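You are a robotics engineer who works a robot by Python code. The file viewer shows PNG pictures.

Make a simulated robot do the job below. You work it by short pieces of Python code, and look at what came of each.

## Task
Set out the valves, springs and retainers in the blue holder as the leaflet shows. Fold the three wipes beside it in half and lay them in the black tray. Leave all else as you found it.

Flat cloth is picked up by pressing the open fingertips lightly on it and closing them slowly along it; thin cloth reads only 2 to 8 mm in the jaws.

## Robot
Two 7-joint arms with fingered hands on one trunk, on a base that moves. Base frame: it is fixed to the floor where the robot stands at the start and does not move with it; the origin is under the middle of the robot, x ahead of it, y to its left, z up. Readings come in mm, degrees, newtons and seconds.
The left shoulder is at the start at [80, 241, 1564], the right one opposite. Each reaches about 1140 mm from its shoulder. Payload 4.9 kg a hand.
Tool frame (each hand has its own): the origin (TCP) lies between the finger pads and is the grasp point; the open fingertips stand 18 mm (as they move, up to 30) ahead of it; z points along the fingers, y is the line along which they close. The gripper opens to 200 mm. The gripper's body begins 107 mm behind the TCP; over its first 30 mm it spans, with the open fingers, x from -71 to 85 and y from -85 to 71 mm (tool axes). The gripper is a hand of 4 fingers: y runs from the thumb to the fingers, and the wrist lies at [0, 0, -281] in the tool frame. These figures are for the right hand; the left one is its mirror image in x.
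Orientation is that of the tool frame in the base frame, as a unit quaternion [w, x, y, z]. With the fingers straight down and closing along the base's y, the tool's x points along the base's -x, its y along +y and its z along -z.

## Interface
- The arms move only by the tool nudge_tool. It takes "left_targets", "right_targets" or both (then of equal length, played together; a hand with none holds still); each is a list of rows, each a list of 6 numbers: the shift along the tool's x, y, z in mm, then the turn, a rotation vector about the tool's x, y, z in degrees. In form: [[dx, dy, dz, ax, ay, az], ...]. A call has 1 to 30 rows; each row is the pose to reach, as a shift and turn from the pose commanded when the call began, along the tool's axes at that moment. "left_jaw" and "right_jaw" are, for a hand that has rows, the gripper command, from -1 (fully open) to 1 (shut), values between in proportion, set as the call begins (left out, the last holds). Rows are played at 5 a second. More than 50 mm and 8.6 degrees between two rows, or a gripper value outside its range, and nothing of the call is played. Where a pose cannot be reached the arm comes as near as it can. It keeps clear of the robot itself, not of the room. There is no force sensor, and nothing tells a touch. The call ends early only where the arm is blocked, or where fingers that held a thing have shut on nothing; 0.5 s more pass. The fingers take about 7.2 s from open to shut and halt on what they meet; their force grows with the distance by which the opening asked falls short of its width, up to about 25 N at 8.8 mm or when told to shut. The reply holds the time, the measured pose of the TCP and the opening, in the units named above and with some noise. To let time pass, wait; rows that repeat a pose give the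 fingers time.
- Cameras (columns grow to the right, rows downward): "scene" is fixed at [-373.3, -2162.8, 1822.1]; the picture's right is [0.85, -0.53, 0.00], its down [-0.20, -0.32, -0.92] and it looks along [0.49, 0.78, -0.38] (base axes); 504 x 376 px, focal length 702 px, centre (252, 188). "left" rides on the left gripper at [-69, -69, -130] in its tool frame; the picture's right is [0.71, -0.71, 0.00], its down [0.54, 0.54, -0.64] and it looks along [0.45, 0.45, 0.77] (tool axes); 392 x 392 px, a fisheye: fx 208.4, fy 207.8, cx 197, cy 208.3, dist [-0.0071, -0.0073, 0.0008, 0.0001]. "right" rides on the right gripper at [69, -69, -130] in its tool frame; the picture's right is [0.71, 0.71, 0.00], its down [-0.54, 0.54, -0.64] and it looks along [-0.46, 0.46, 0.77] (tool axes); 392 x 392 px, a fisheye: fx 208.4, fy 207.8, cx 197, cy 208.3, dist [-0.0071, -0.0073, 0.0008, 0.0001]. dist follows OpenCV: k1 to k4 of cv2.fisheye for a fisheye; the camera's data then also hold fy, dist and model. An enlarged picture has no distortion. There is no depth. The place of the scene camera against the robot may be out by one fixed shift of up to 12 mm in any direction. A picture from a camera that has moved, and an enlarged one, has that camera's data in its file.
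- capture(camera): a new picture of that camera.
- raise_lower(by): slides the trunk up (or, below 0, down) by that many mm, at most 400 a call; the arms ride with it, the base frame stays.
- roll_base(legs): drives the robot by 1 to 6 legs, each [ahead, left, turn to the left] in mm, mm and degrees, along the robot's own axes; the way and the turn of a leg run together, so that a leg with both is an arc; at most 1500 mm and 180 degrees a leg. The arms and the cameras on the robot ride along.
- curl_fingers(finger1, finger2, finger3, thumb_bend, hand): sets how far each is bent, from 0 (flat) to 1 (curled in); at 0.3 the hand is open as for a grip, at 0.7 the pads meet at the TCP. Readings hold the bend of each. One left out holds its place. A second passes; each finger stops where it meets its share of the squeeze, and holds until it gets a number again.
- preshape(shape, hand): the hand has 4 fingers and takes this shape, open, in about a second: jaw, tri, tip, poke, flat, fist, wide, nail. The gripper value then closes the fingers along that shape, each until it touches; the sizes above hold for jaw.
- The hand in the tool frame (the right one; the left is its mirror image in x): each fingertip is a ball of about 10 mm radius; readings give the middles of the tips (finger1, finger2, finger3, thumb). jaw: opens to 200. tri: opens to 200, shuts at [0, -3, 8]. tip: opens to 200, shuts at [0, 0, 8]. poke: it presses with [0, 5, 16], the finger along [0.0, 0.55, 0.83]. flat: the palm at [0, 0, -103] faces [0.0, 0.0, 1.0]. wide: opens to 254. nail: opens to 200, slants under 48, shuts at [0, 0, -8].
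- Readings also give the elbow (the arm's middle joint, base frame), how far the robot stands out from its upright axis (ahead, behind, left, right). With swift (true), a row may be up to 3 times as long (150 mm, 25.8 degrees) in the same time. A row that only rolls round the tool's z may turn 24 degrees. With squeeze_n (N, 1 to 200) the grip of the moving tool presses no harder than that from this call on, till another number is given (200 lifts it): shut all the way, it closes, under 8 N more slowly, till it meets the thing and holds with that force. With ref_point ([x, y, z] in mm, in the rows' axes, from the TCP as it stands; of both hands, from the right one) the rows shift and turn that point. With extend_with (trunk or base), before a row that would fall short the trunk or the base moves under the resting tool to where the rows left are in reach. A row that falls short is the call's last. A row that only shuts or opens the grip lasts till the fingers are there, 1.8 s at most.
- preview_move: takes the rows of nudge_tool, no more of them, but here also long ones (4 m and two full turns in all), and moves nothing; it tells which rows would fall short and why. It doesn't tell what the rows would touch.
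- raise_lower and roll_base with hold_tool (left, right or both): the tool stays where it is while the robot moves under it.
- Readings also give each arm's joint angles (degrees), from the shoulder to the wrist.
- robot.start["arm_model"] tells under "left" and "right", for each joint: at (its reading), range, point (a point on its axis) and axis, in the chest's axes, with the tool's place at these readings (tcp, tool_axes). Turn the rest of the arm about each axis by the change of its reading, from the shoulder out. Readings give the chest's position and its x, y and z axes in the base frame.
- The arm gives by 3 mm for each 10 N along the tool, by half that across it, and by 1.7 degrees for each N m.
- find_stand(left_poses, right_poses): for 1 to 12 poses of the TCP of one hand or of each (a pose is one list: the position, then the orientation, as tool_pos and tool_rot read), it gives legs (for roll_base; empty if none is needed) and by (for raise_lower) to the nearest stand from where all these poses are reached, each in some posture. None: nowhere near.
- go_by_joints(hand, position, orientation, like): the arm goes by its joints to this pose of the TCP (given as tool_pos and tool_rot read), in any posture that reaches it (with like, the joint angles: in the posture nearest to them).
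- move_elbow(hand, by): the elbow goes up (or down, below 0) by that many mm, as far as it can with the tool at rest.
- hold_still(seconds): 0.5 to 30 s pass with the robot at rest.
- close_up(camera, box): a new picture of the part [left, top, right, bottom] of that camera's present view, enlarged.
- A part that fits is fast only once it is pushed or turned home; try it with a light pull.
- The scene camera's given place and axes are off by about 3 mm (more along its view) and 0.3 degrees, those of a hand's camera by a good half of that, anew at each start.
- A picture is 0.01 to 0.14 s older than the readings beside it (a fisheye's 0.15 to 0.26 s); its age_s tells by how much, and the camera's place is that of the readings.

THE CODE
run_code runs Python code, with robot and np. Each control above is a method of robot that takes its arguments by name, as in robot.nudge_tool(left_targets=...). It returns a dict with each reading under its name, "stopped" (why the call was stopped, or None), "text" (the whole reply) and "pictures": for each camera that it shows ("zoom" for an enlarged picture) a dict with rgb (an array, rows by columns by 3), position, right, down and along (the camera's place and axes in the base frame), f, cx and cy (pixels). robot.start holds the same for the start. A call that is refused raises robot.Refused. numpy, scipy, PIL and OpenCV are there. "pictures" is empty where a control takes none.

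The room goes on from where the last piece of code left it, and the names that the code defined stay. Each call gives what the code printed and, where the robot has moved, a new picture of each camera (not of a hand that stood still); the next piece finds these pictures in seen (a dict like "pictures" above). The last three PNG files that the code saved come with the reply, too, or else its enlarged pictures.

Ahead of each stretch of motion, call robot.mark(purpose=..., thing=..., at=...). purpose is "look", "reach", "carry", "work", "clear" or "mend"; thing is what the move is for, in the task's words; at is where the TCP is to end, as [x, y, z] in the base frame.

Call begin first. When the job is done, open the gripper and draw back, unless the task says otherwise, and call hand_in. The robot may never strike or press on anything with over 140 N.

Request:
begin()

```text
The code runs in /workdir/runs/start0.
time_s: 0.0
left_tool_pos: [496.1, -36.0, 986.4]
left_tool_rot: [0.0, 0.0, 1.0, 0.001]
left_grip_width: 199.9
left_shape: jaw
left_bend: [0.3, 0.3, 0.3, 0.3]
left_fingertips: [[-110.0, 0.1, 8.1], [0.2, 110.4, 8.6], [110.5, 0.2, 8.1], [0.3, -110.6, 8.2]]
left_joint angles: [-97.3, 44.3, 96.4, 107.2, -44.4, -97.8, 80.7]
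left_elbow: [82.0, -71.0, 1241.0]
right_tool_pos: [376.5, -524.5, 965.5]
right_tool_rot: [0.0, 0.0, 1.0, 0.0]
right_grip_width: 199.9
right_shape: jaw
right_bend: [0.3, 0.3, 0.3, 0.3]
right_fingertips: [[108.9, 0.0, 8.0], [-0.5, 109.4, 8.4], [-108.6, 0.0, 8.2], [0.3, -109.2, 8.2]]
right_joint angles: [-58.4, -42.6, 69.1, 118.0, 39.5, -97.5, -87.9]
right_elbow: [-40.0, -510.0, 1225.0]
trunk travel left (down, up): [-582.0, 258.0]
robot x, y, heading: [5.0, -4.6, 0.1]
stands out: [620.0, 300.0, 340.0, 640.0]
chest position: [2.8, -4.6, 1564.1]
chest axes: [[1.0, 0.0001, -0.0018], [0.0, 1.0, 0.0029], [0.0018, -0.0029, 1.0]]
at 0 s; pictures: scene, right, left
```

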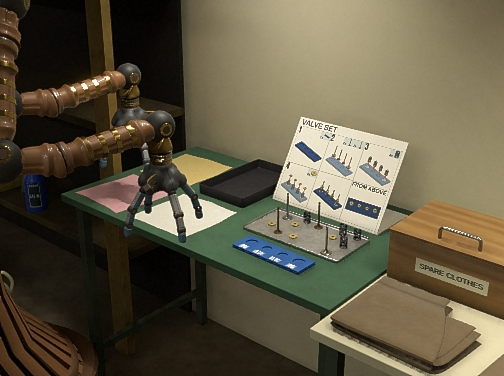

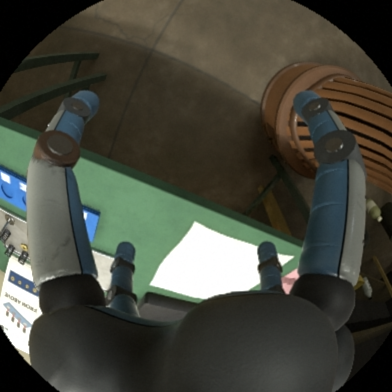

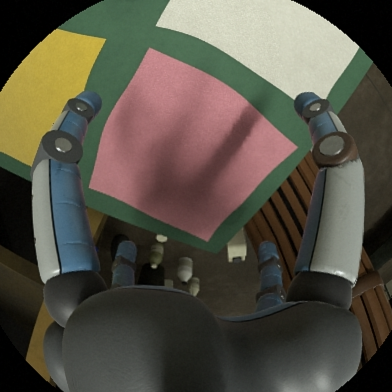

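```python
import os, json
print(os.getcwd())
print(robot.start.keys())
for k,v in robot.start.items():
    if k not in ('pictures','text'): print(k, v)
for c,p in robot.start['pictures'].items():
    print(c, {k:(v if k!='rgb' else v.shape) for k,v in p.items()})
from PIL import Image
r=robot.close_up(camera='scene', box=[270,110,410,240])
p=r['pictures']['zoom']; print({k:(v if k!='rgb' else v.shape) for k,v in p.items()})
Image.fromarray(p['rgb']).save('leaflet.png')
r=robot.close_up(camera='scene', box=[225,185,375,290])
p=r['pictures']['zoom']
Image.fromarray(p['rgb']).save('parts.png')
r=robot.close_up(camera='scene', box=[55,120,295,260])
p=r['pictures']['zoom']
Image.fromarray(p['rgb']).save('wipes.png')
print(r['text'])
```

```text
/workdir/runs/start0
dict_keys(['stopped', 'text', 'time_s', 'left_tool_pos', 'left_tool_rot', 'left_grip_width', 'left_shape', 'left_bend', 'left_fingertips', 'left_joint angles', 'left_elbow', 'right_tool_pos', 'right_tool_rot', 'right_grip_width', 'right_shape', 'right_bend', 'right_fingertips', 'right_joint angles', 'right_elbow', 'trunk travel left (down, up)', 'robot x, y, heading', 'stands out', 'chest position', 'chest axes', 'pictures', 'arm_model'])
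stopped None
time_s 0.0
left_tool_pos [496.1, -36.0, 986.4]
left_tool_rot [0.0, 0.0, 1.0, 0.001]
left_grip_width 199.9
left_shape jaw
left_bend [0.3, 0.3, 0.3, 0.3]
left_fingertips [[-110.0, 0.1, 8.1], [0.2, 110.4, 8.6], [110.5, 0.2, 8.1], [0.3, -110.6, 8.2]]
left_joint angles [-97.3, 44.3, 96.4, 107.2, -44.4, -97.8, 80.7]
left_elbow [82.0, -71.0, 1241.0]
right_tool_pos [376.5, -524.5, 965.5]
right_tool_rot [0.0, 0.0, 1.0, 0.0]
right_grip_width 199.9
right_shape jaw
right_bend [0.3, 0.3, 0.3, 0.3]
right_fingertips [[108.9, 0.0, 8.0], [-0.5, 109.4, 8.4], [-108.6, 0.0, 8.2], [0.3, -109.2, 8.2]]
right_joint angles [-58.4, -42.6, 69.1, 118.0, 39.5, -97.5, -87.9]
right_elbow [-40.0, -510.0, 1225.0]
trunk travel left (down, up) [-582.0, 258.0]
robot x, y, heading [5.0, -4.6, 0.1]
stands out [620.0, 300.0, 340.0, 640.0]
chest position [2.8, -4.6, 1564.1]
chest axes [[1.0, 0.0001, -0.0018], [0.0, 1.0, 0.0029], [0.0018, -0.0029, 1.0]]
arm_model {'left': {'at': [-97.29, 44.33, 96.43, 107.18, -44.42, -97.75, 80.73], 'range': [[-107.0, 107.0], [-66.0, 124.0], [-147.0, 147.0], [2.0, 147.0], [-164.0, 164.0], [-115.0, 115.0], [-172.0, 172.0]], 'point': [[77.0, 245.8, 109.9], [77.2, 245.5, -0.4], [65.5, 152.2, -96.1], [79.4, -67.4, -322.6], [217.2, -74.2, -333.6], [491.5, -29.1, -294.9], [491.8, -29.4, -364.9]], 'axis': [[-0.0018, 0.0029, 1.0], [-0.9919, 0.1268, -0.0021], [0.0874, 0.6953, 0.7134], [0.0197, -0.7172, 0.6966], [-0.9774, -0.1606, -0.1378], [0.1615, -0.9869, 0.0047], [-0.0036, 0.0042, 1.0]], 'slides': [False, False, False, False, False, False, False], 'tcp': [492.6, -30.3, -575.6], 'tool_axes': [[-1.0, -0.0004, -0.0036], [-0.0004, 1.0, -0.0042], [0.0036, -0.0042, -1.0]]}, 'right': {'at': [-58.41, -42.6, 69.14, 118.05, 39.53, -97.54, -87.88], 'range': [[-107.0, 107.0], [-66.0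, 124.0], [-147.0, 147.0], [2.0, 147.0], [-164.0, 164.0], [-115.0, 115.0], [-172.0, 172.0]], 'point': [[77.0, -236.1, 111.3], [77.2, -236.4, 1.0], [29.8, -314.0, -97.6], [-42.1, -506.2, -337.6], [94.0, -527.7, -351.3], [371.9, -517.5, -313.4], [372.2, -517.8, -383.4]], 'axis': [[0.0018, -0.0029, -1.0], [0.8518, -0.5238, 0.003], [-0.3532, -0.5787, -0.7351], [-0.0581, -0.7706, 0.6346], [0.9902, 0.0366, 0.1351], [0.0362, -0.9993, 0.0051], [0.004, -0.005, -1.0]], 'slides': [False, False, False, False, False, False, False], 'tcp': [373.0, -518.9, -594.1], 'tool_axes': [[-1.0, 0.0007, -0.004], [0.0007, 1.0, -0.005], [0.004, -0.005, -1.0]]}}
scene {'position': array([ -373.3, -2162.8,  1822.1]), 'right': array([ 0.847 , -0.5316,  0.    ]), 'down': array([-0.2033, -0.3238, -0.924 ]), 'along': array([ 0.4912,  0.7826, -0.3823]), 'f': 701.6, 'cx': 252.0, 'cy': 188.0, 'age_s': 0.037, 'rgb': (376, 504, 3)}
right {'position': array([ 306.9, -593.3, 1094.8]), 'right': array([-7.062e-01,  7.080e-01,  3.000e-04]), 'down': array([0.541 , 0.5395, 0.6451]), 'along': array([ 0.4566,  0.4558, -0.764 ]), 'f': 208.4, 'cx': 197.0, 'cy': 208.3, 'fy': 207.8, 'dist': array([-0.0071, -0.0073,  0.0008,  0.0001]), 'model': 'fisheye', 'age_s': 0.216, 'rgb': (392, 392, 3)}
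left {'position': array([ 564.9, -104.9, 1115.4]), 'right': array([-0.7072, -0.707 , -0.0031]), 'down': array([-0.5425,  0.5399,  0.6436]), 'along': array([-0.4534,  0.4569, -0.7653]), 'f': 208.4, 'cx': 197.0, 'cy': 208.3, 'fy': 207.8, 'dist': array([-0.0071, -0.0073,  0.0008,  0.0001]), 'model': 'fisheye', 'age_s': 0.209, 'rgb': (392, 392, 3)}
{'position': array([ -373.3, -2162.8,  1822.1]), 'right': array([ 0.847 , -0.5316,  0.    ]), 'down': array([-0.2033, -0.3238, -0.924 ]), 'along': array([ 0.4912,  0.7826, -0.3823]), 'f': 2029.3, 'cx': -2.5, 'cy': 225.6, 'age_s': 0.037, 'rgb': (376, 504, 3)}
2.10 times; it has an f, cx and cy of its own
at 0 s; pictures: leaflet.png, parts.png, wipes.png
```

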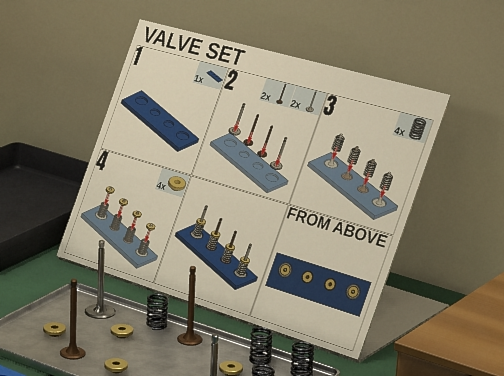

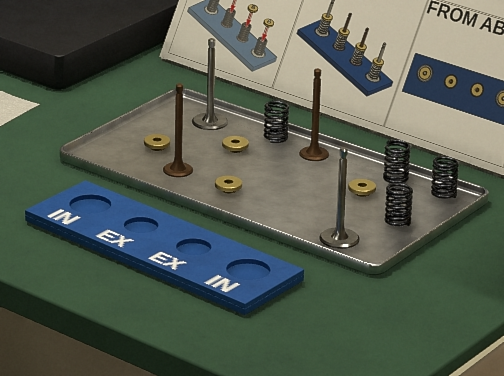

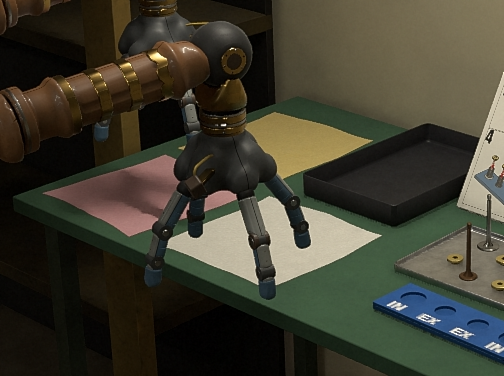

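```python
import pickle, cv2
Z={}
def zoom(cam, box, name, scale=2):
    r=robot.close_up(camera=cam, box=box)
    p=r['pictures']['zoom']
    Z[name]=p
    im=Image.fromarray(p['rgb'])
    if scale!=1: im=im.resize((im.width*scale, im.height*scale), Image.LANCZOS)
    im.save(name+'.png')
    return p
zoom('scene',[316,130,396,190],'l1')
zoom('scene',[275,155,355,215],'l2')
zoom('scene',[310,168,390,228],'l3')
```

```text
at 0 s; pictures: l1.png, l2.png, l3.png
```

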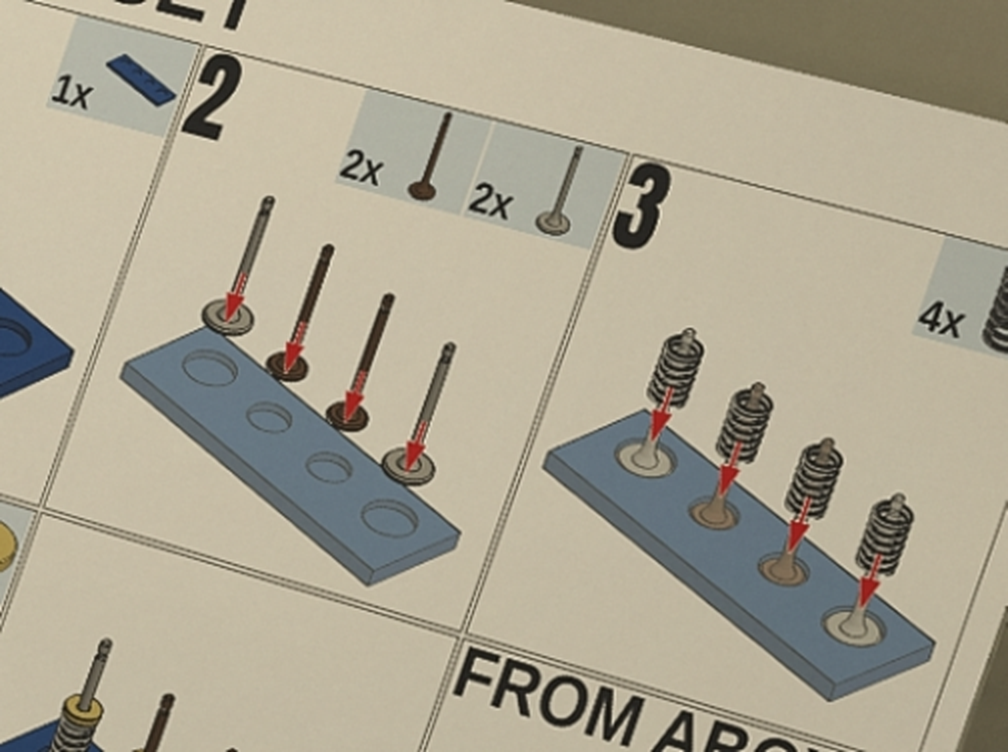

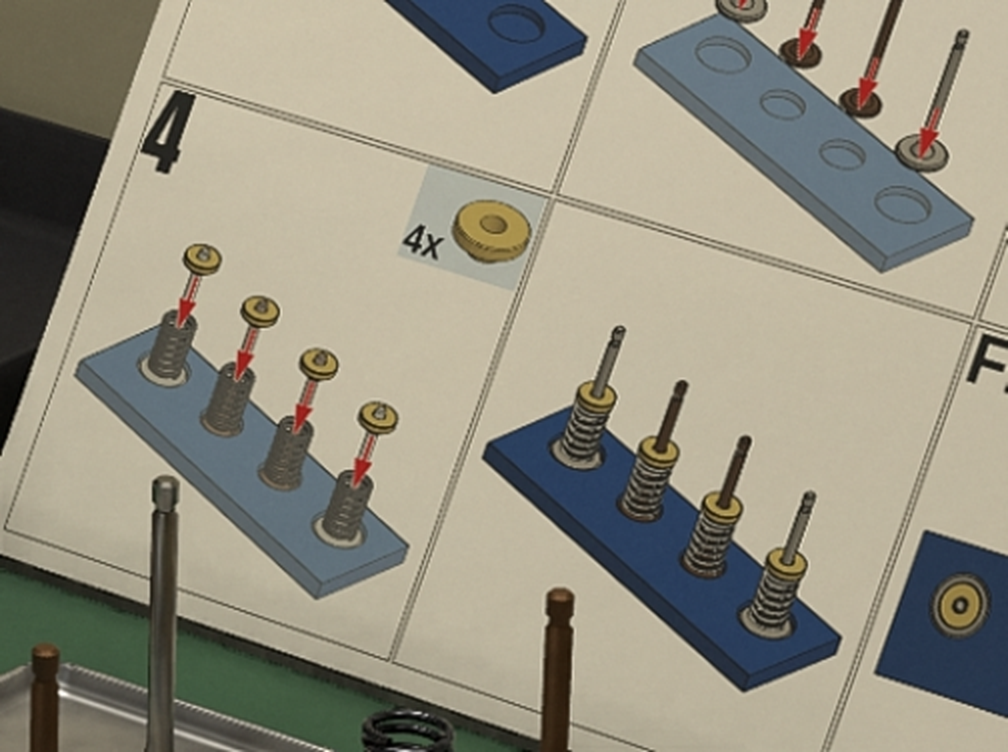

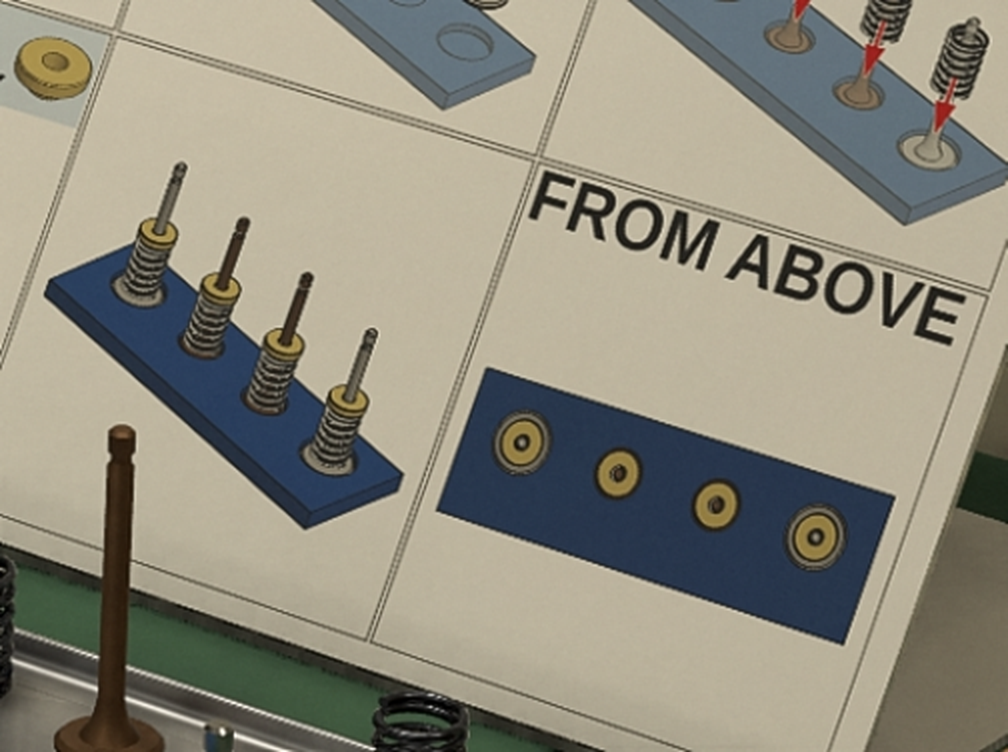

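```python
zoom('scene',[240,192,320,252],'p1')
zoom('scene',[298,200,378,260],'p2')
zoom('scene',[230,228,318,292],'p3')
```

```text
at 0 s; pictures: p1.png, p2.png, p3.png
```

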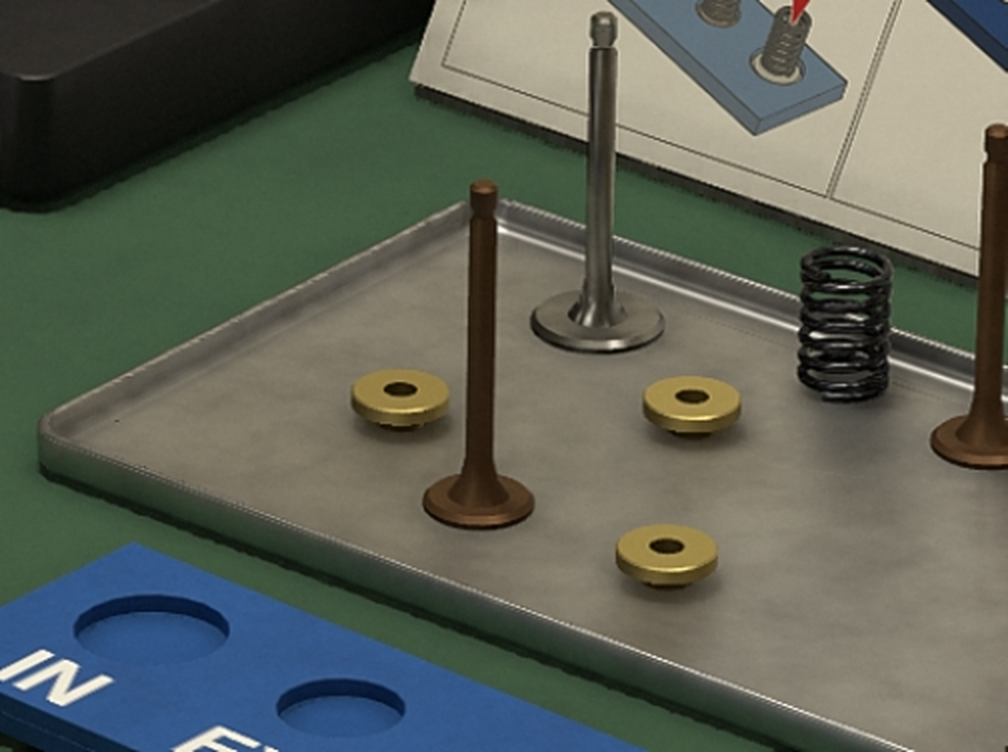

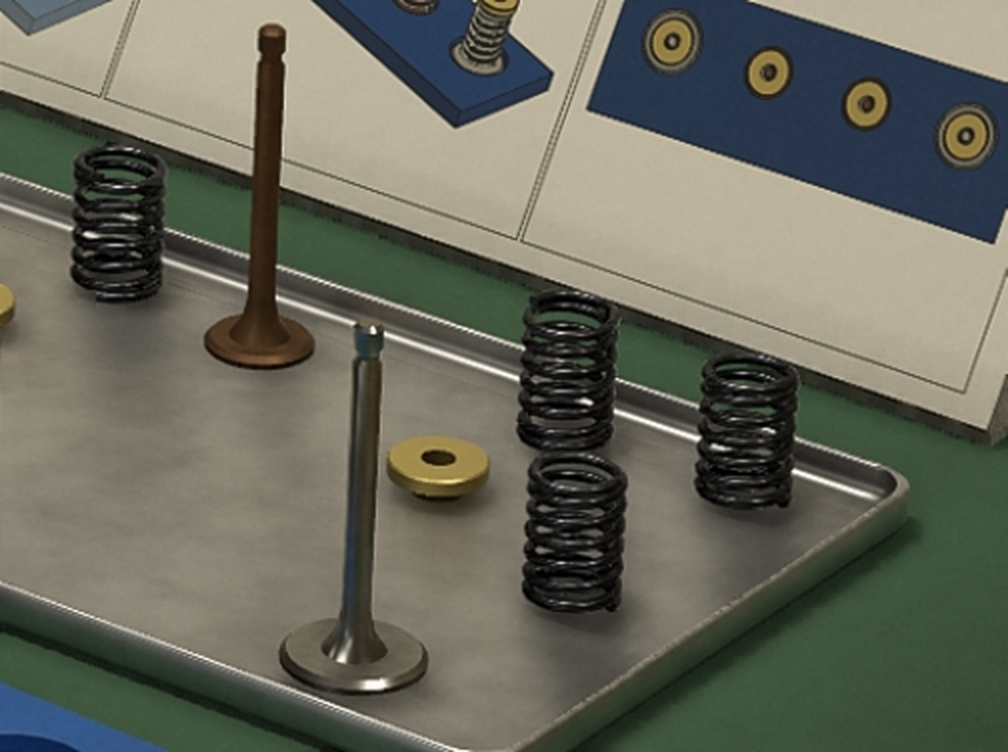

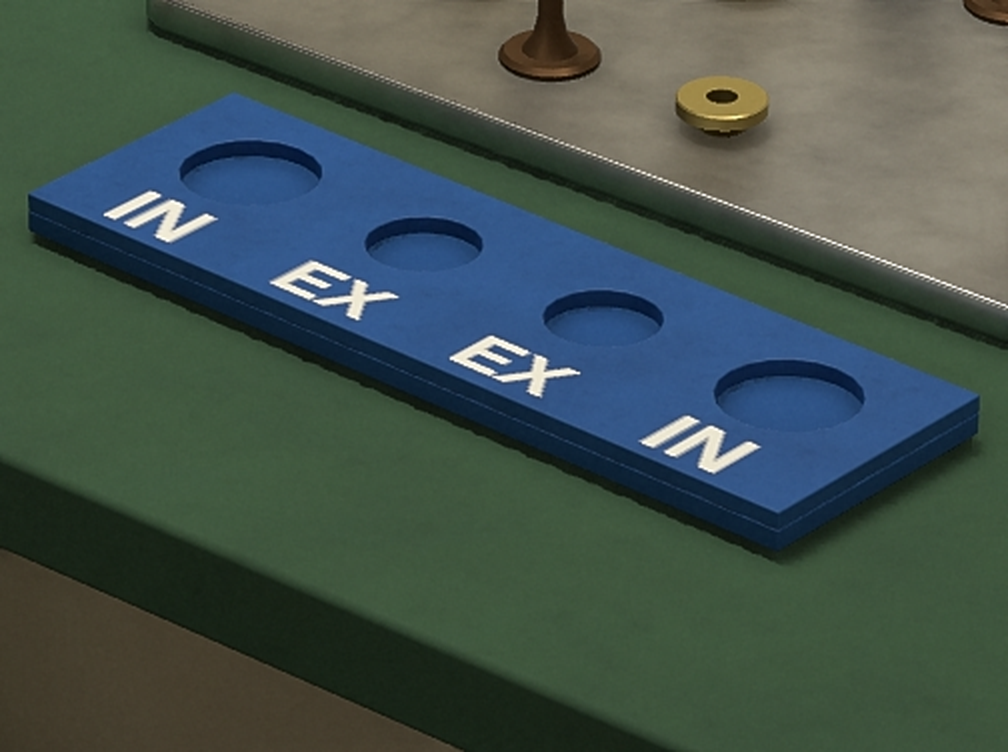

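```python
from scipy.spatial.transform import Rotation as Rot
def ray(p,u,v):
    if p.get('model')=='fisheye':
        K=np.array([[p['f'],0,p['cx']],[0,p['fy'],p['cy']],[0,0,1.]])
        x=(u-p['cx'])/p['f']; y=(v-p['cy'])/p['fy']
        td=np.hypot(x,y); k=p['dist']; t=td
        for _ in range(20):
            t=td/(1+k[0]*t**2+k[1]*t**4+k[2]*t**6+k[3]*t**8)
        s=np.sin(t)/max(td,1e-9)
        d=x*s*p['right']+y*s*p['down']+np.cos(t)*p['along']
    else:
        d=(u-p['cx'])/p['f']*p['right']+(v-p['cy'])/p.get('fy',p['f'])*p['down']+p['along']
    return np.array(p['position'],float), d/np.linalg.norm(d)
def proj(p,X):
    X=np.array(X,float); d=X-p['position']
    x=d@p['right'];y=d@p['down'];z=d@p['along']
    if p.get('model')=='fisheye':
        r=np.hypot(x,y); t=np.arctan2(r,z); k=p['dist']
        td=t*(1+k[0]*t**2+k[1]*t**4+k[2]*t**6+k[3]*t**8)
        return np.stack([p['cx']+p['f']*td*x/r, p['cy']+p['fy']*td*y/r],-1)
    return np.stack([p['cx']+p['f']*x/z,p['cy']+p.get('fy',p['f'])*y/z],-1)
def onz(p,u,v,z):
    o,d=ray(p,u,v); return o+d*(z-o[2])/d[2]
def tri(rays):
    A=np.zeros((3,3));b=np.zeros(3)
    for o,d in rays:
        M=np.eye(3)-np.outer(d,d);A+=M;b+=M@o
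    X=np.linalg.solve(A,b)
    return X,[round(float(np.linalg.norm(np.cross(X-o,d))),2) for o,d in rays]
np.set_printoptions(precision=1,suppress=True)
S0=robot.start['pictures']
p=zoom('left',[70,20,320,270],'lz1'); print({k:(v if k!='rgb' else v.shape) for k,v in p.items()})
p=zoom('right',[130,170,310,350],'rz1'); print({k:(v if k!='rgb' else v.shape) for k,v in p.items()})
p=zoom('scene',[55,140,215,260],'w1')
```

```text
{'position': array([ 564.9, -104.9, 1115.4]), 'right': array([-0.7, -0.7, -0. ]), 'down': array([-0.5,  0.5,  0.6]), 'along': array([-0.5,  0.5, -0.8]), 'f': 177.8, 'cx': 200.8, 'cy': 313.6, 'age_s': 0.209, 'rgb': (392, 392, 3)}
{'position': array([ 306.9, -593.3, 1094.8]), 'right': array([-0.7,  0.7,  0. ]), 'down': array([0.5, 0.5, 0.6]), 'along': array([ 0.5,  0.5, -0.8]), 'f': 339.1, 'cx': 136.9, 'cy': 70.8, 'age_s': 0.216, 'rgb': (392, 392, 3)}
at 0 s; pictures: lz1.png, rz1.png, w1.png
```

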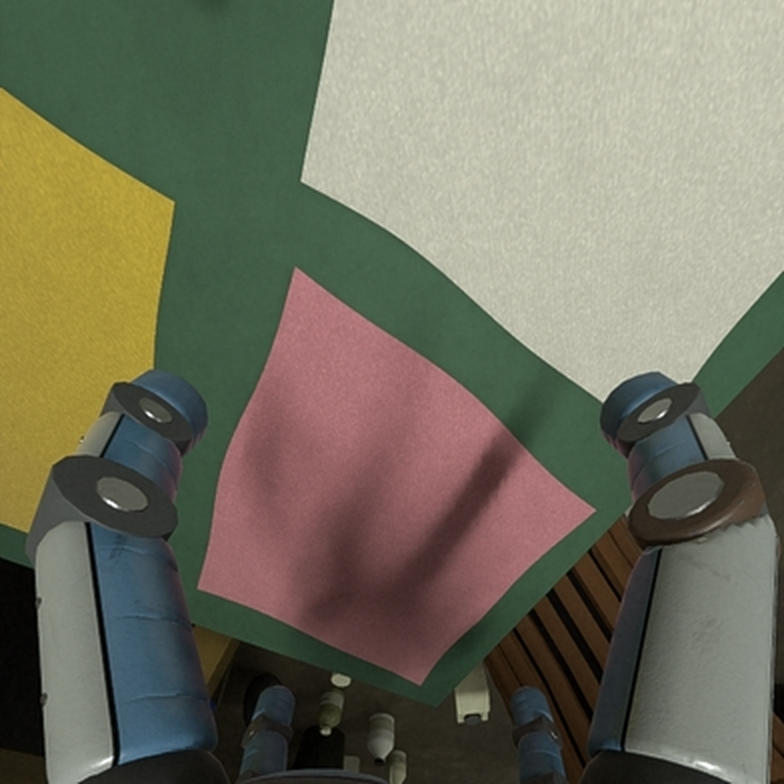

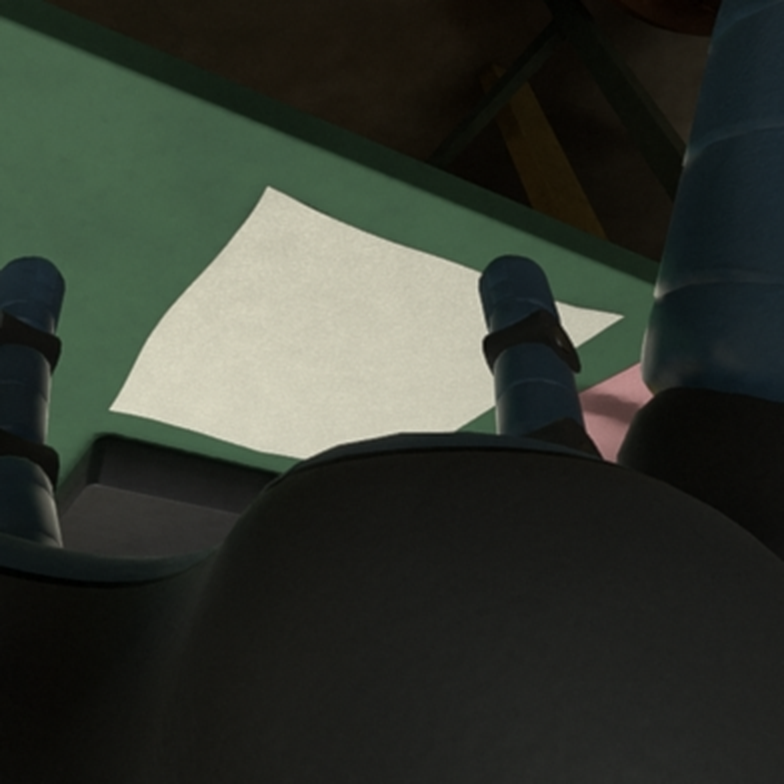

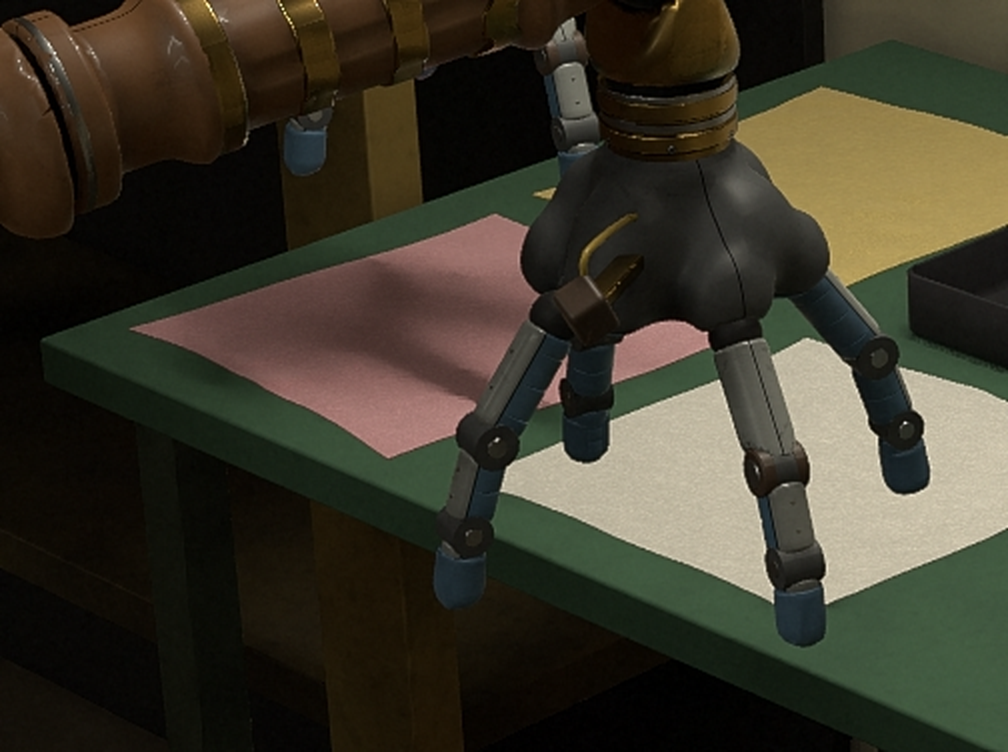

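```python
def R2(name,u,v,s=2): return ray(Z[name],u/s,v/s)
for a,b in [((131,329),(422,685)),((388,458),(596,510)),((496,214),(198,588)),((806,338),(301,181)),((42,340),(436,707))]:
    print(tri([R2('w1',*a),R2('lz1',*b)]))
print(tri([R2('w1',388,458),R2('lz1',596,510)]))
zoom('scene',[160,140,290,240],'w2')
zoom('right',[0,140,130,270],'rz2')
zoom('left',[0,0,130,190],'lz2')
```

```text
(array([319.8, 108. , 849. ]), [9.29, 9.29])
(array([ 378.6, -130.7,  851. ]), [7.38, 7.38])
(array([562.3, 150.1, 858.2]), [8.33, 8.33])
(array([ 632.8, -107.6,  858.6]), [1.99, 1.99])
(array([273.7, 126.9, 845.4]), [9.32, 9.32])
(array([ 378.6, -130.7,  851. ]), [7.38, 7.38])
at 0 s; pictures: w2.png, rz2.png, lz2.png
```

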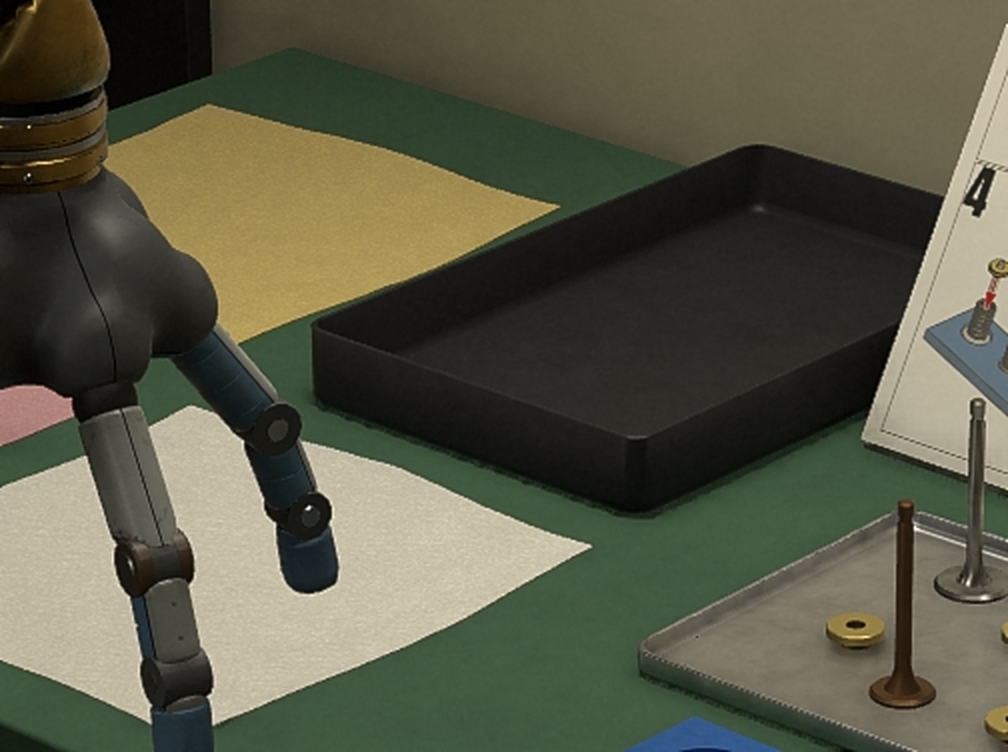

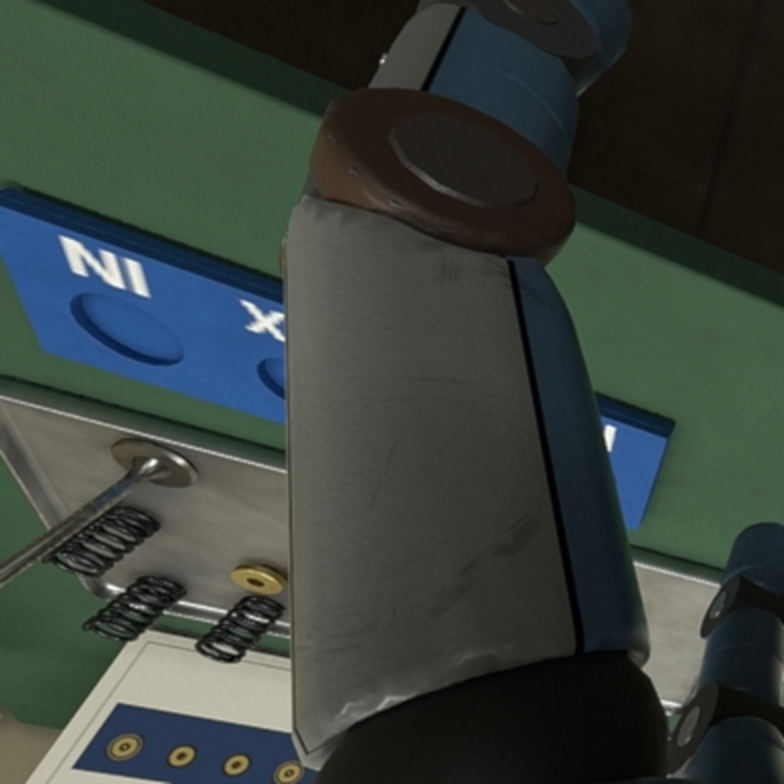

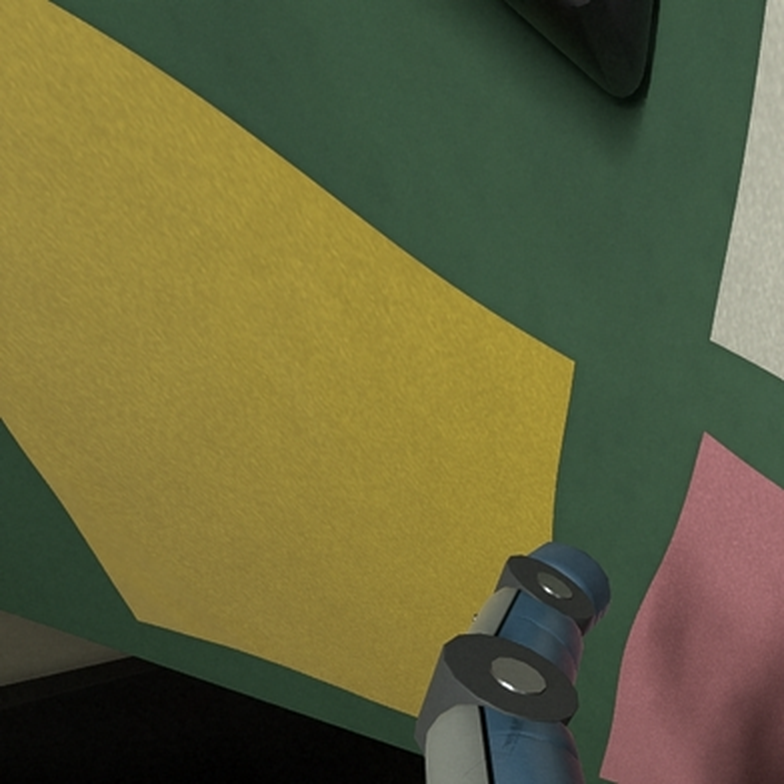

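```python
def Rq(q): return Rot.from_quat([q[1],q[2],q[3],q[0]]).as_matrix()
st=robot.start
for h in ('left','right'):
    Rm=Rq(st[h+'_tool_rot'])
    for t in st[h+'_fingertips']:
        X=np.array(st[h+'_tool_pos'])+Rm@np.array(t)
        print(h,X,2*proj(Z['w1'],X), 2*proj(Z['w2'],X))
zoom('scene',[115,195,195,255],'f1')
zoom('scene',[90,135,170,195],'f2')
for h in ('left','right'):
    Rm=Rq(st[h+'_tool_rot'])
    for t in st[h+'_fingertips']:
        X=np.array(st[h+'_tool_pos'])+Rm@np.array(t)
        print(h,X,2*proj(Z['f1'],X), 2*proj(Z['f2'],X))
zoom('scene',[170,195,250,255],'f3')
```

```text
left [606.1 -35.9 978.3] [700.8 108.2] [ 63.3 129.8]
left [495.9  74.4 978. ] [440.5  87.7] [-249.1  105.3]
left [385.6 -35.8 978.3] [328.1 182.8] [-383.9  219.4]
left [ 495.8 -146.6  978. ] [603.1 207.2] [-54.  248.6]
right [ 267.6 -524.5  957.5] [488.8 615.9] [-191.1  739.1]
right [ 377.  -415.1  957.1] [612.7 472.7] [-42.4 567.3]
right [ 485.1 -524.5  957.3] [926.3 504.1] [333.9 605. ]
right [ 376.2 -633.7  957.3] [824.2 652.4] [211.4 782.9]
left [606.1 -35.9 978.3] [ 647.  -473.1] [960.2 278.9]
left [495.9  74.4 978. ] [ 126.4 -514. ] [439.6 238. ]
left [385.6 -35.8 978.3] [ -98.4 -323.8] [214.8 428.2]
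left [ 495.8 -146.6  978. ] [ 451.5 -275.1] [764.7 476.9]
right [ 267.6 -524.5  957.5] [223.  542.3] [ 536.2 1294.3]
right [ 377.  -415.1  957.1] [470.8 256. ] [ 784. 1008.]
right [ 485.1 -524.5  957.3] [1098.   318.9] [1411.2 1070.9]
right [ 376.2 -633.7  957.3] [893.8 615.4] [1207.  1367.4]
at 0 s; pictures: f1.png, f2.png, f3.png
```

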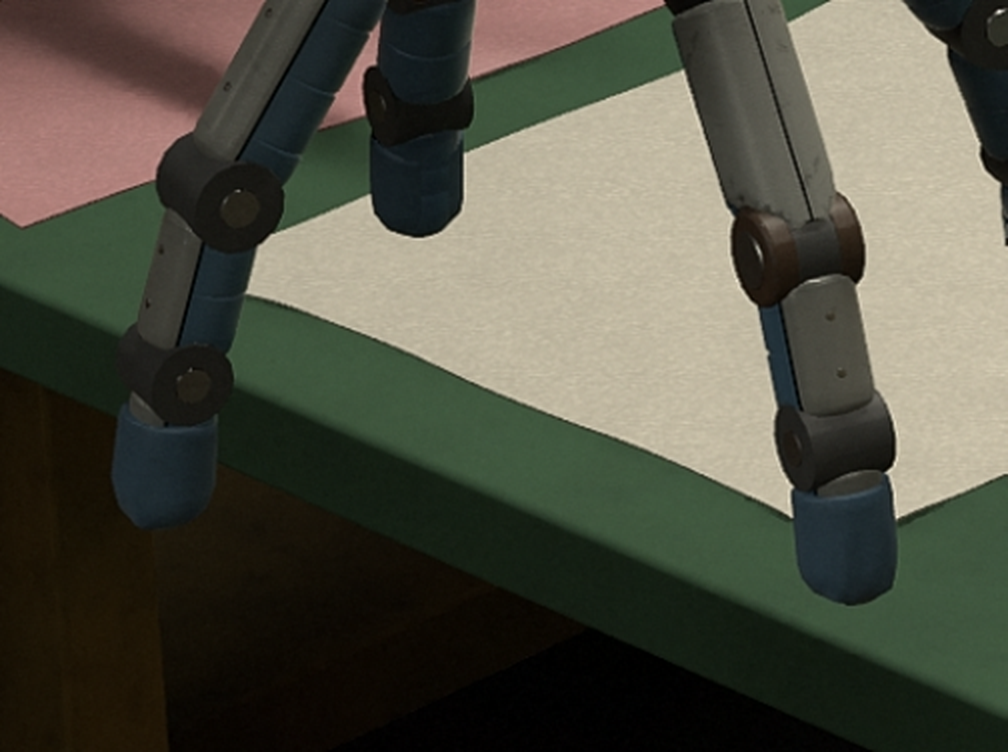

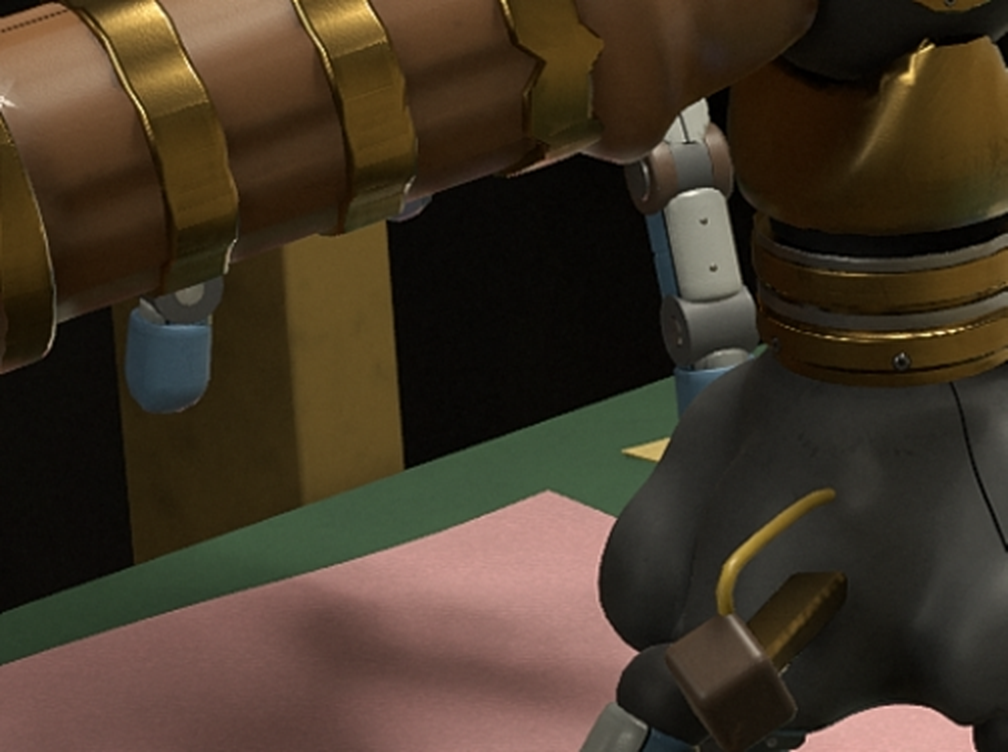

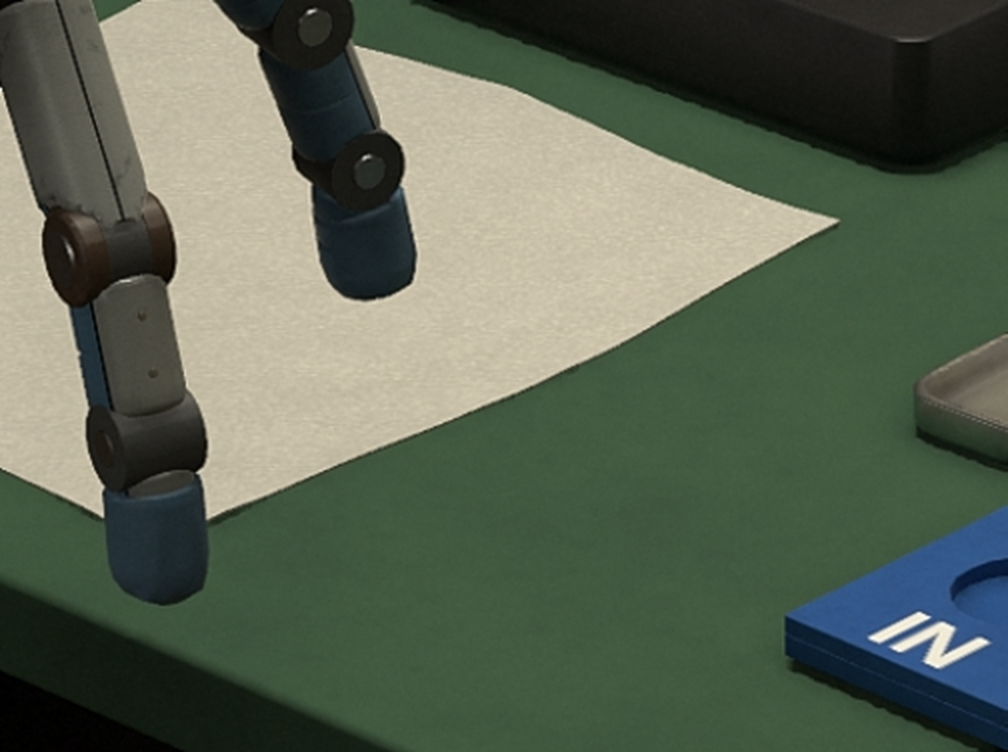

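```python
from scipy.optimize import least_squares
CAM={}  # picture name -> camera id
for n in Z: CAM[n]='left' if n.startswith('lz') else 'right' if n.startswith('rz') else 'scene'
COR={'scene':np.zeros(6),'left':np.zeros(6),'right':np.zeros(6)}
def corr(p,c):
    # c: shift (camera axes, mm), turn (camera axes, deg)
    A=np.stack([p['right'],p['down'],p['along']],1).astype(float)
    U,_,Vt=np.linalg.svd(A); A=U@Vt
    B=A@Rot.from_rotvec(np.radians(c[3:])).as_matrix()
    q=dict(p); q['position']=np.array(p['position'])+A@c[:3]; q['right'],q['down'],q['along']=B[:,0],B[:,1],B[:,2]
    return q
def P(n): return corr(Z[n],COR[CAM[n]])
OBS=[] # (pic, u2, v2, point, sigma px2)
KNOWN={} # point -> (X, sigma)
ZGROUP={} # point -> group with same z
def ob(pt,*a,s=None):
    for n,u,v in a: OBS.append((n,u,v,pt,s))
def tipw(st,h,i): return np.array(st[h+'_tool_pos'])+Rq(st[h+'_tool_rot'])@np.array(st[h+'_fingertips'][i])
KNOWN['rf1']=(tipw(st,'right',0),1.5);KNOWN['rf2']=(tipw(st,'right',1),1.5);KNOWN['rf3']=(tipw(st,'right',2),1.5);KNOWN['rth']=(tipw(st,'right',3),1.5);KNOWN['lf3']=(tipw(st,'left',2),1.5)
ob('rf1',('f1',162,481));ob('rf2',('f1',417,193));ob('rth',('f1',847,556));ob('rf3',('f3',366,255));ob('lf3',('f2',167,372))
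ob('pNL',('w1',131,329),('lz1',422,685));ob('pNR',('f1',21,227),('lz1',596,510));ob('pFL',('f2',549,490),('lz1',198,588))
ob('wFL',('w2',190,405),('lz1',301,181),('lz2',710,340));ob('wFR',('f3',840,222),('rz1',110,409));ob('yFL',('w2',208,104),('lz2',137,620))
ob('tc',('w1',42,340),('lz1',436,707))
ob('hNL',('p3',29,196),('rz2',674,429));ob('hFL',('p3',233,93),('rz2',640,528));ob('hFR',('p3',979,395),('rz2',45,352))
ob('r4',('p2',438,457),('rz2',257,581))
for k in ['pNL','pNR','pFL','wFL','wFR','yFL']: ZGROUP[k]='cloth'
for k in ['hNL','hFL','hFR']: ZGROUP[k]='holder'
PT={}
def BA(verbose=True):
    pts=sorted({o[3] for o in OBS}); groups=sorted(set(ZGROUP[k] for k in pts if k in ZGROUP))
    x0=[COR['scene'],COR['left'],COR['right']]
    for k in pts:
        if k in KNOWN: x0.append(KNOWN[k][0])
        elif k in PT: x0.append(PT[k])
        else:
            rs=[ray(P(o[0]),o[1]/2,o[2]/2) for o in OBS if o[3]==k]
            x0.append(tri(rs)[0] if len(rs)>1 else rs[0][0]+rs[0][1]*(860-rs[0][0][2])/rs[0][1][2])
    x0.append(np.full(len(groups),860.)); x0=np.concatenate(x0)
    pri={'scene':np.array([7,7,8,.25,.25,.25]),'left':np.array([1.5,1.5,2,.15,.15,.15]),'right':np.array([1.5,1.5,2,.15,.15,.15])}
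    names=sorted({o[0] for o in OBS})
    def un(x):
        C={'scene':x[:6],'left':x[6:12],'right':x[12:18]}
        X={k:x[18+3*i:21+3*i] for i,k in enumerate(pts)}
        G={g:x[18+3*len(pts)+i] for i,g in enumerate(groups)}
        return C,X,G
    def res(x,show=False):
        C,X,G=un(x); r=[C[c]/pri[c] for c in C]
        PP={n:corr(Z[n],C[CAM[n]]) for n in names}
        for n,u,v,k,s in OBS:
            p=PP[n]; d=np.linalg.norm(X[k]-p['position']); mmpp=d/p['f']/2
            sig=np.hypot(s or 1.5,0.3/mmpp)
            e=(2*proj(p,X[k])-[u,v]); r.append(e/sig)
            if show and np.linalg.norm(e/sig)>show: print('  ',k,n,'err mm',e*mmpp)
        for k in pts:
            if k in KNOWN: r.append((X[k]-KNOWN[k][0])/KNOWN[k][1])
            if k in ZGROUP: r.append([(X[k][2]-G[ZGROUP[k]])/0.3])
        return np.concatenate(r)
    s=least_squares(res,x0,loss='soft_l1',f_scale=2,x_scale='jac')
    C,X,G=un(s.x); COR.update(C); PT.update(X)
    if verbose:
        with np.printoptions(precision=2):
            print(C,G,s.cost); res(s.x,1.5)
    return G
G=BA()
for k in PT: print(k,PT[k])
```

```text
{'scene': array([ 4.07,  7.47,  1.45, -0.18,  0.18,  0.  ]), 'left': array([-0.01, -1.06, -2.26,  0.08,  0.06, -0.03]), 'right': array([-1.13, -0.04,  2.72,  0.06,  0.14,  0.12])} {'cloth': np.float64(840.5073320662043), 'holder': np.float64(851.409302338152)} 17.81257998669571
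   hNL rz2 err mm [-2.76  3.1 ]
hFL [ 657.  -532.4  851.4]
hFR [ 725.  -773.1  851.5]
hNL [ 579.4 -554.5  851.3]
lf3 [385.2 -35.6 978.3]
pFL [570.1 158.6 840.5]
pNL [324.1 103.1 840.5]
pNR [ 380.4 -137.7  840.4]
r4 [ 864.9 -674.5  852.4]
rf1 [ 265.2 -523.6  957.7]
rf2 [ 375.8 -414.2  957.9]
rf3 [ 486.  -524.6  958. ]
rth [ 376.3 -634.   956.8]
tc [278.3 121.  837.8]
wFL [ 641.9 -110.2  840.5]
wFR [ 720.1 -347.9  840.6]
yFL [841.  255.6 840.5]
at 0 s; pictures: none, as the robot has not moved
```

```python
def at(n,u,v,z): return onz(P(n),u/2,v/2,z)
def mmpp(n,X): p=P(n); return ((np.array(X)-p['position'])@p['along'])/p['f']/2
def ztop(n,u,v,xy):
    o,d=ray(P(n),u/2,v/2); t=((np.array(xy[:2])-o[:2])@d[:2])/(d[:2]@d[:2]); return o+t*d
ZT=839.
print('holder'); 
for uv in [(29,196),(233,93),(979,395),(779,513)]: print(at('p3',*uv,851.3))
print('height', ztop('p3',779,550,at('p3',779,513,851.3)))
for uv,w in [((251,172),143),((424,244),118),((603,318),120),((790,396),151)]:
    X=at('p3',*uv,851.3); print(X,w*mmpp('p3',X))
print('valves')
for n,uv,w,top in [('p1',(598,320),133,(603,16)),('p1',(479,499),112,(483,186)),('p2',(259,339),110,(272,30)),('p2',(354,653),149,(369,324))]:
    X=at(n,*uv,844); print(X,w*mmpp(n,X),ztop(n,*top,X), 27*mmpp(n,X))
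print('springs')
for n,uv,w,top in [('p1',(843,380),93,(846,264)),('p2',(565,432),97,(569,308)),('p2',(744,489),98,(750,373)),('p2',(572,591),100,(577,472))]:
    X=at(n,*uv,842); print(X,w*mmpp(n,X),ztop(n,*top,X))
print('ret')
for n,uv,w in [('p1',(400,389),99),('p1',(691,397),99),('p1',(667,546),103),('p2',(438,457),103)]:
    X=at(n,*uv,852); print(X,w*mmpp(n,X),34*mmpp(n,X))
print('black tray')
for uv in [(313,405),(640,515)]: print(at('w2',*uv,ZT))
X=at('w2',640,515,ZT); print(ztop('w2',638,437,X))
for uv in [(313,325),(638,437),(760,143)]: print(at('w2',*uv,ZT+30))
print('cloth')
print(at('w2',560,207,840.5),at('f2',622,452,840.5),at('lz2',574,361,840.5),at('lz1',174,202,840.5),at('lz1',295,267,840.5),at('rz1',268,186,840.5),at('rz1',623,317,840.5))
print('table',at('w2',293,47,ZT))
print('leaflet',at('p1',411,90,ZT),at('p2',995,438,ZT))
print('metal tray',at('p1',40,470,ZT),at('p2',908,520,ZT),at('p1',487,200,ZT+12))
```

```text
holder
[ 580.1 -554.6  851.3]
[ 657.2 -532.   851.3]
[ 724.9 -772.8  851.3]
[ 648.2 -794.4  851.3]
height [ 648.4 -794.6  841.1]
[ 636.5 -573.8  851.3] 37.54232306574017
[ 652.6 -631.9  851.3] 30.429693147246066
[ 668.7 -689.7  851.3] 30.391621161338715
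[ 684.8 -748.2  851.3] 37.534702172811265
valves
[ 836.5 -474.6  844. ] 34.6165794024127 [ 836.1 -474.3  930. ] 7.027425893722878
[ 751.1 -545.1  844. ] 27.913402634473762 [ 750.8 -544.9  929.5] 6.729123849382068
[ 878.8 -585.   844. ] 27.81330953954881 [ 878.8 -585.   929.4] 6.826903250616526
[ 794.9 -732.   844. ] 35.03125326599051 [ 794.8 -731.9  929.7] 6.347945222696266
springs
[ 871.5 -534.4  842. ] 23.902438048308397 [ 871.3 -534.2  874.8]
[ 913.5 -664.3  842. ] 24.04161706533301 [ 913.  -663.8  876. ]
[ 930.8 -712.   842. ] 23.969486774053408 [ 930.5 -711.8  873.5]
[ 860.9 -731.7  842. ] 23.891938953920963 [ 860.5 -731.4  873.7]
ret
[ 760.4 -495.6  852. ] 25.124319389737053 8.62855413384909
[ 820.2 -538.8  852. ] 25.077785096444885 8.612572659385112
[ 766.2 -604.4  852. ] 25.179816948127137 8.311784235304103
[ 865.4 -673.9  852. ] 25.117641856460203 8.291260418637348
black tray
[ 692.8 -138.3  839. ]
[ 757.2 -327.   839. ]
[ 756.6 -326.6  877.1]
[ 705.9 -115.8  869. ]
[ 766.4 -310.6  869. ]
[1019.2  -19.8  869. ]
cloth
[922.4  19.9 840.5] [601.8 176.4 840.5] [683.5 -59.5 840.5] [683.3 -59.2 840.5] [626.7 -83.  840.5] [ 482.  -423.2  840.5] [ 406.7 -186.5  840.5]
table [925.8 317.3 839. ]
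leaflet [ 885.1 -314.8  839. ] [1005.8 -719.1  839. ]
metal tray [ 672.4 -464.1  839. ] [ 957.7 -741.7  839. ] [ 846.  -409.2  851. ]
at 0 s; pictures: none, as the robot has not moved
```

```python
def zoom(cam, box, name, scale=2, save=True):
    r=robot.close_up(camera=cam, box=[float(b) for b in box])
    p=r['pictures']['zoom']
    Z[name]=p; CAM[name]=cam
    if save:
        im=Image.fromarray(p['rgb'])
        if scale!=1: im=im.resize((im.width*scale, im.height*scale), Image.LANCZOS)
        im.save(name+'.png')
    return p
def bright(name,g=0.55):
    a=(255*(Z[name]['rgb']/255.)**g).astype(np.uint8); im=Image.fromarray(a); im.resize((im.width*2,im.height*2),Image.LANCZOS).save(name+'.png')
zoom('scene',[0,0,504,376],'all'); bright('all')
zoom('right',[40,10,392,240],'rall'); bright('rall')
zoom('scene',[0,170,276,376],'under'); bright('under',0.45)
```

```text
at 0 s; pictures: all.png, rall.png, under.png
```

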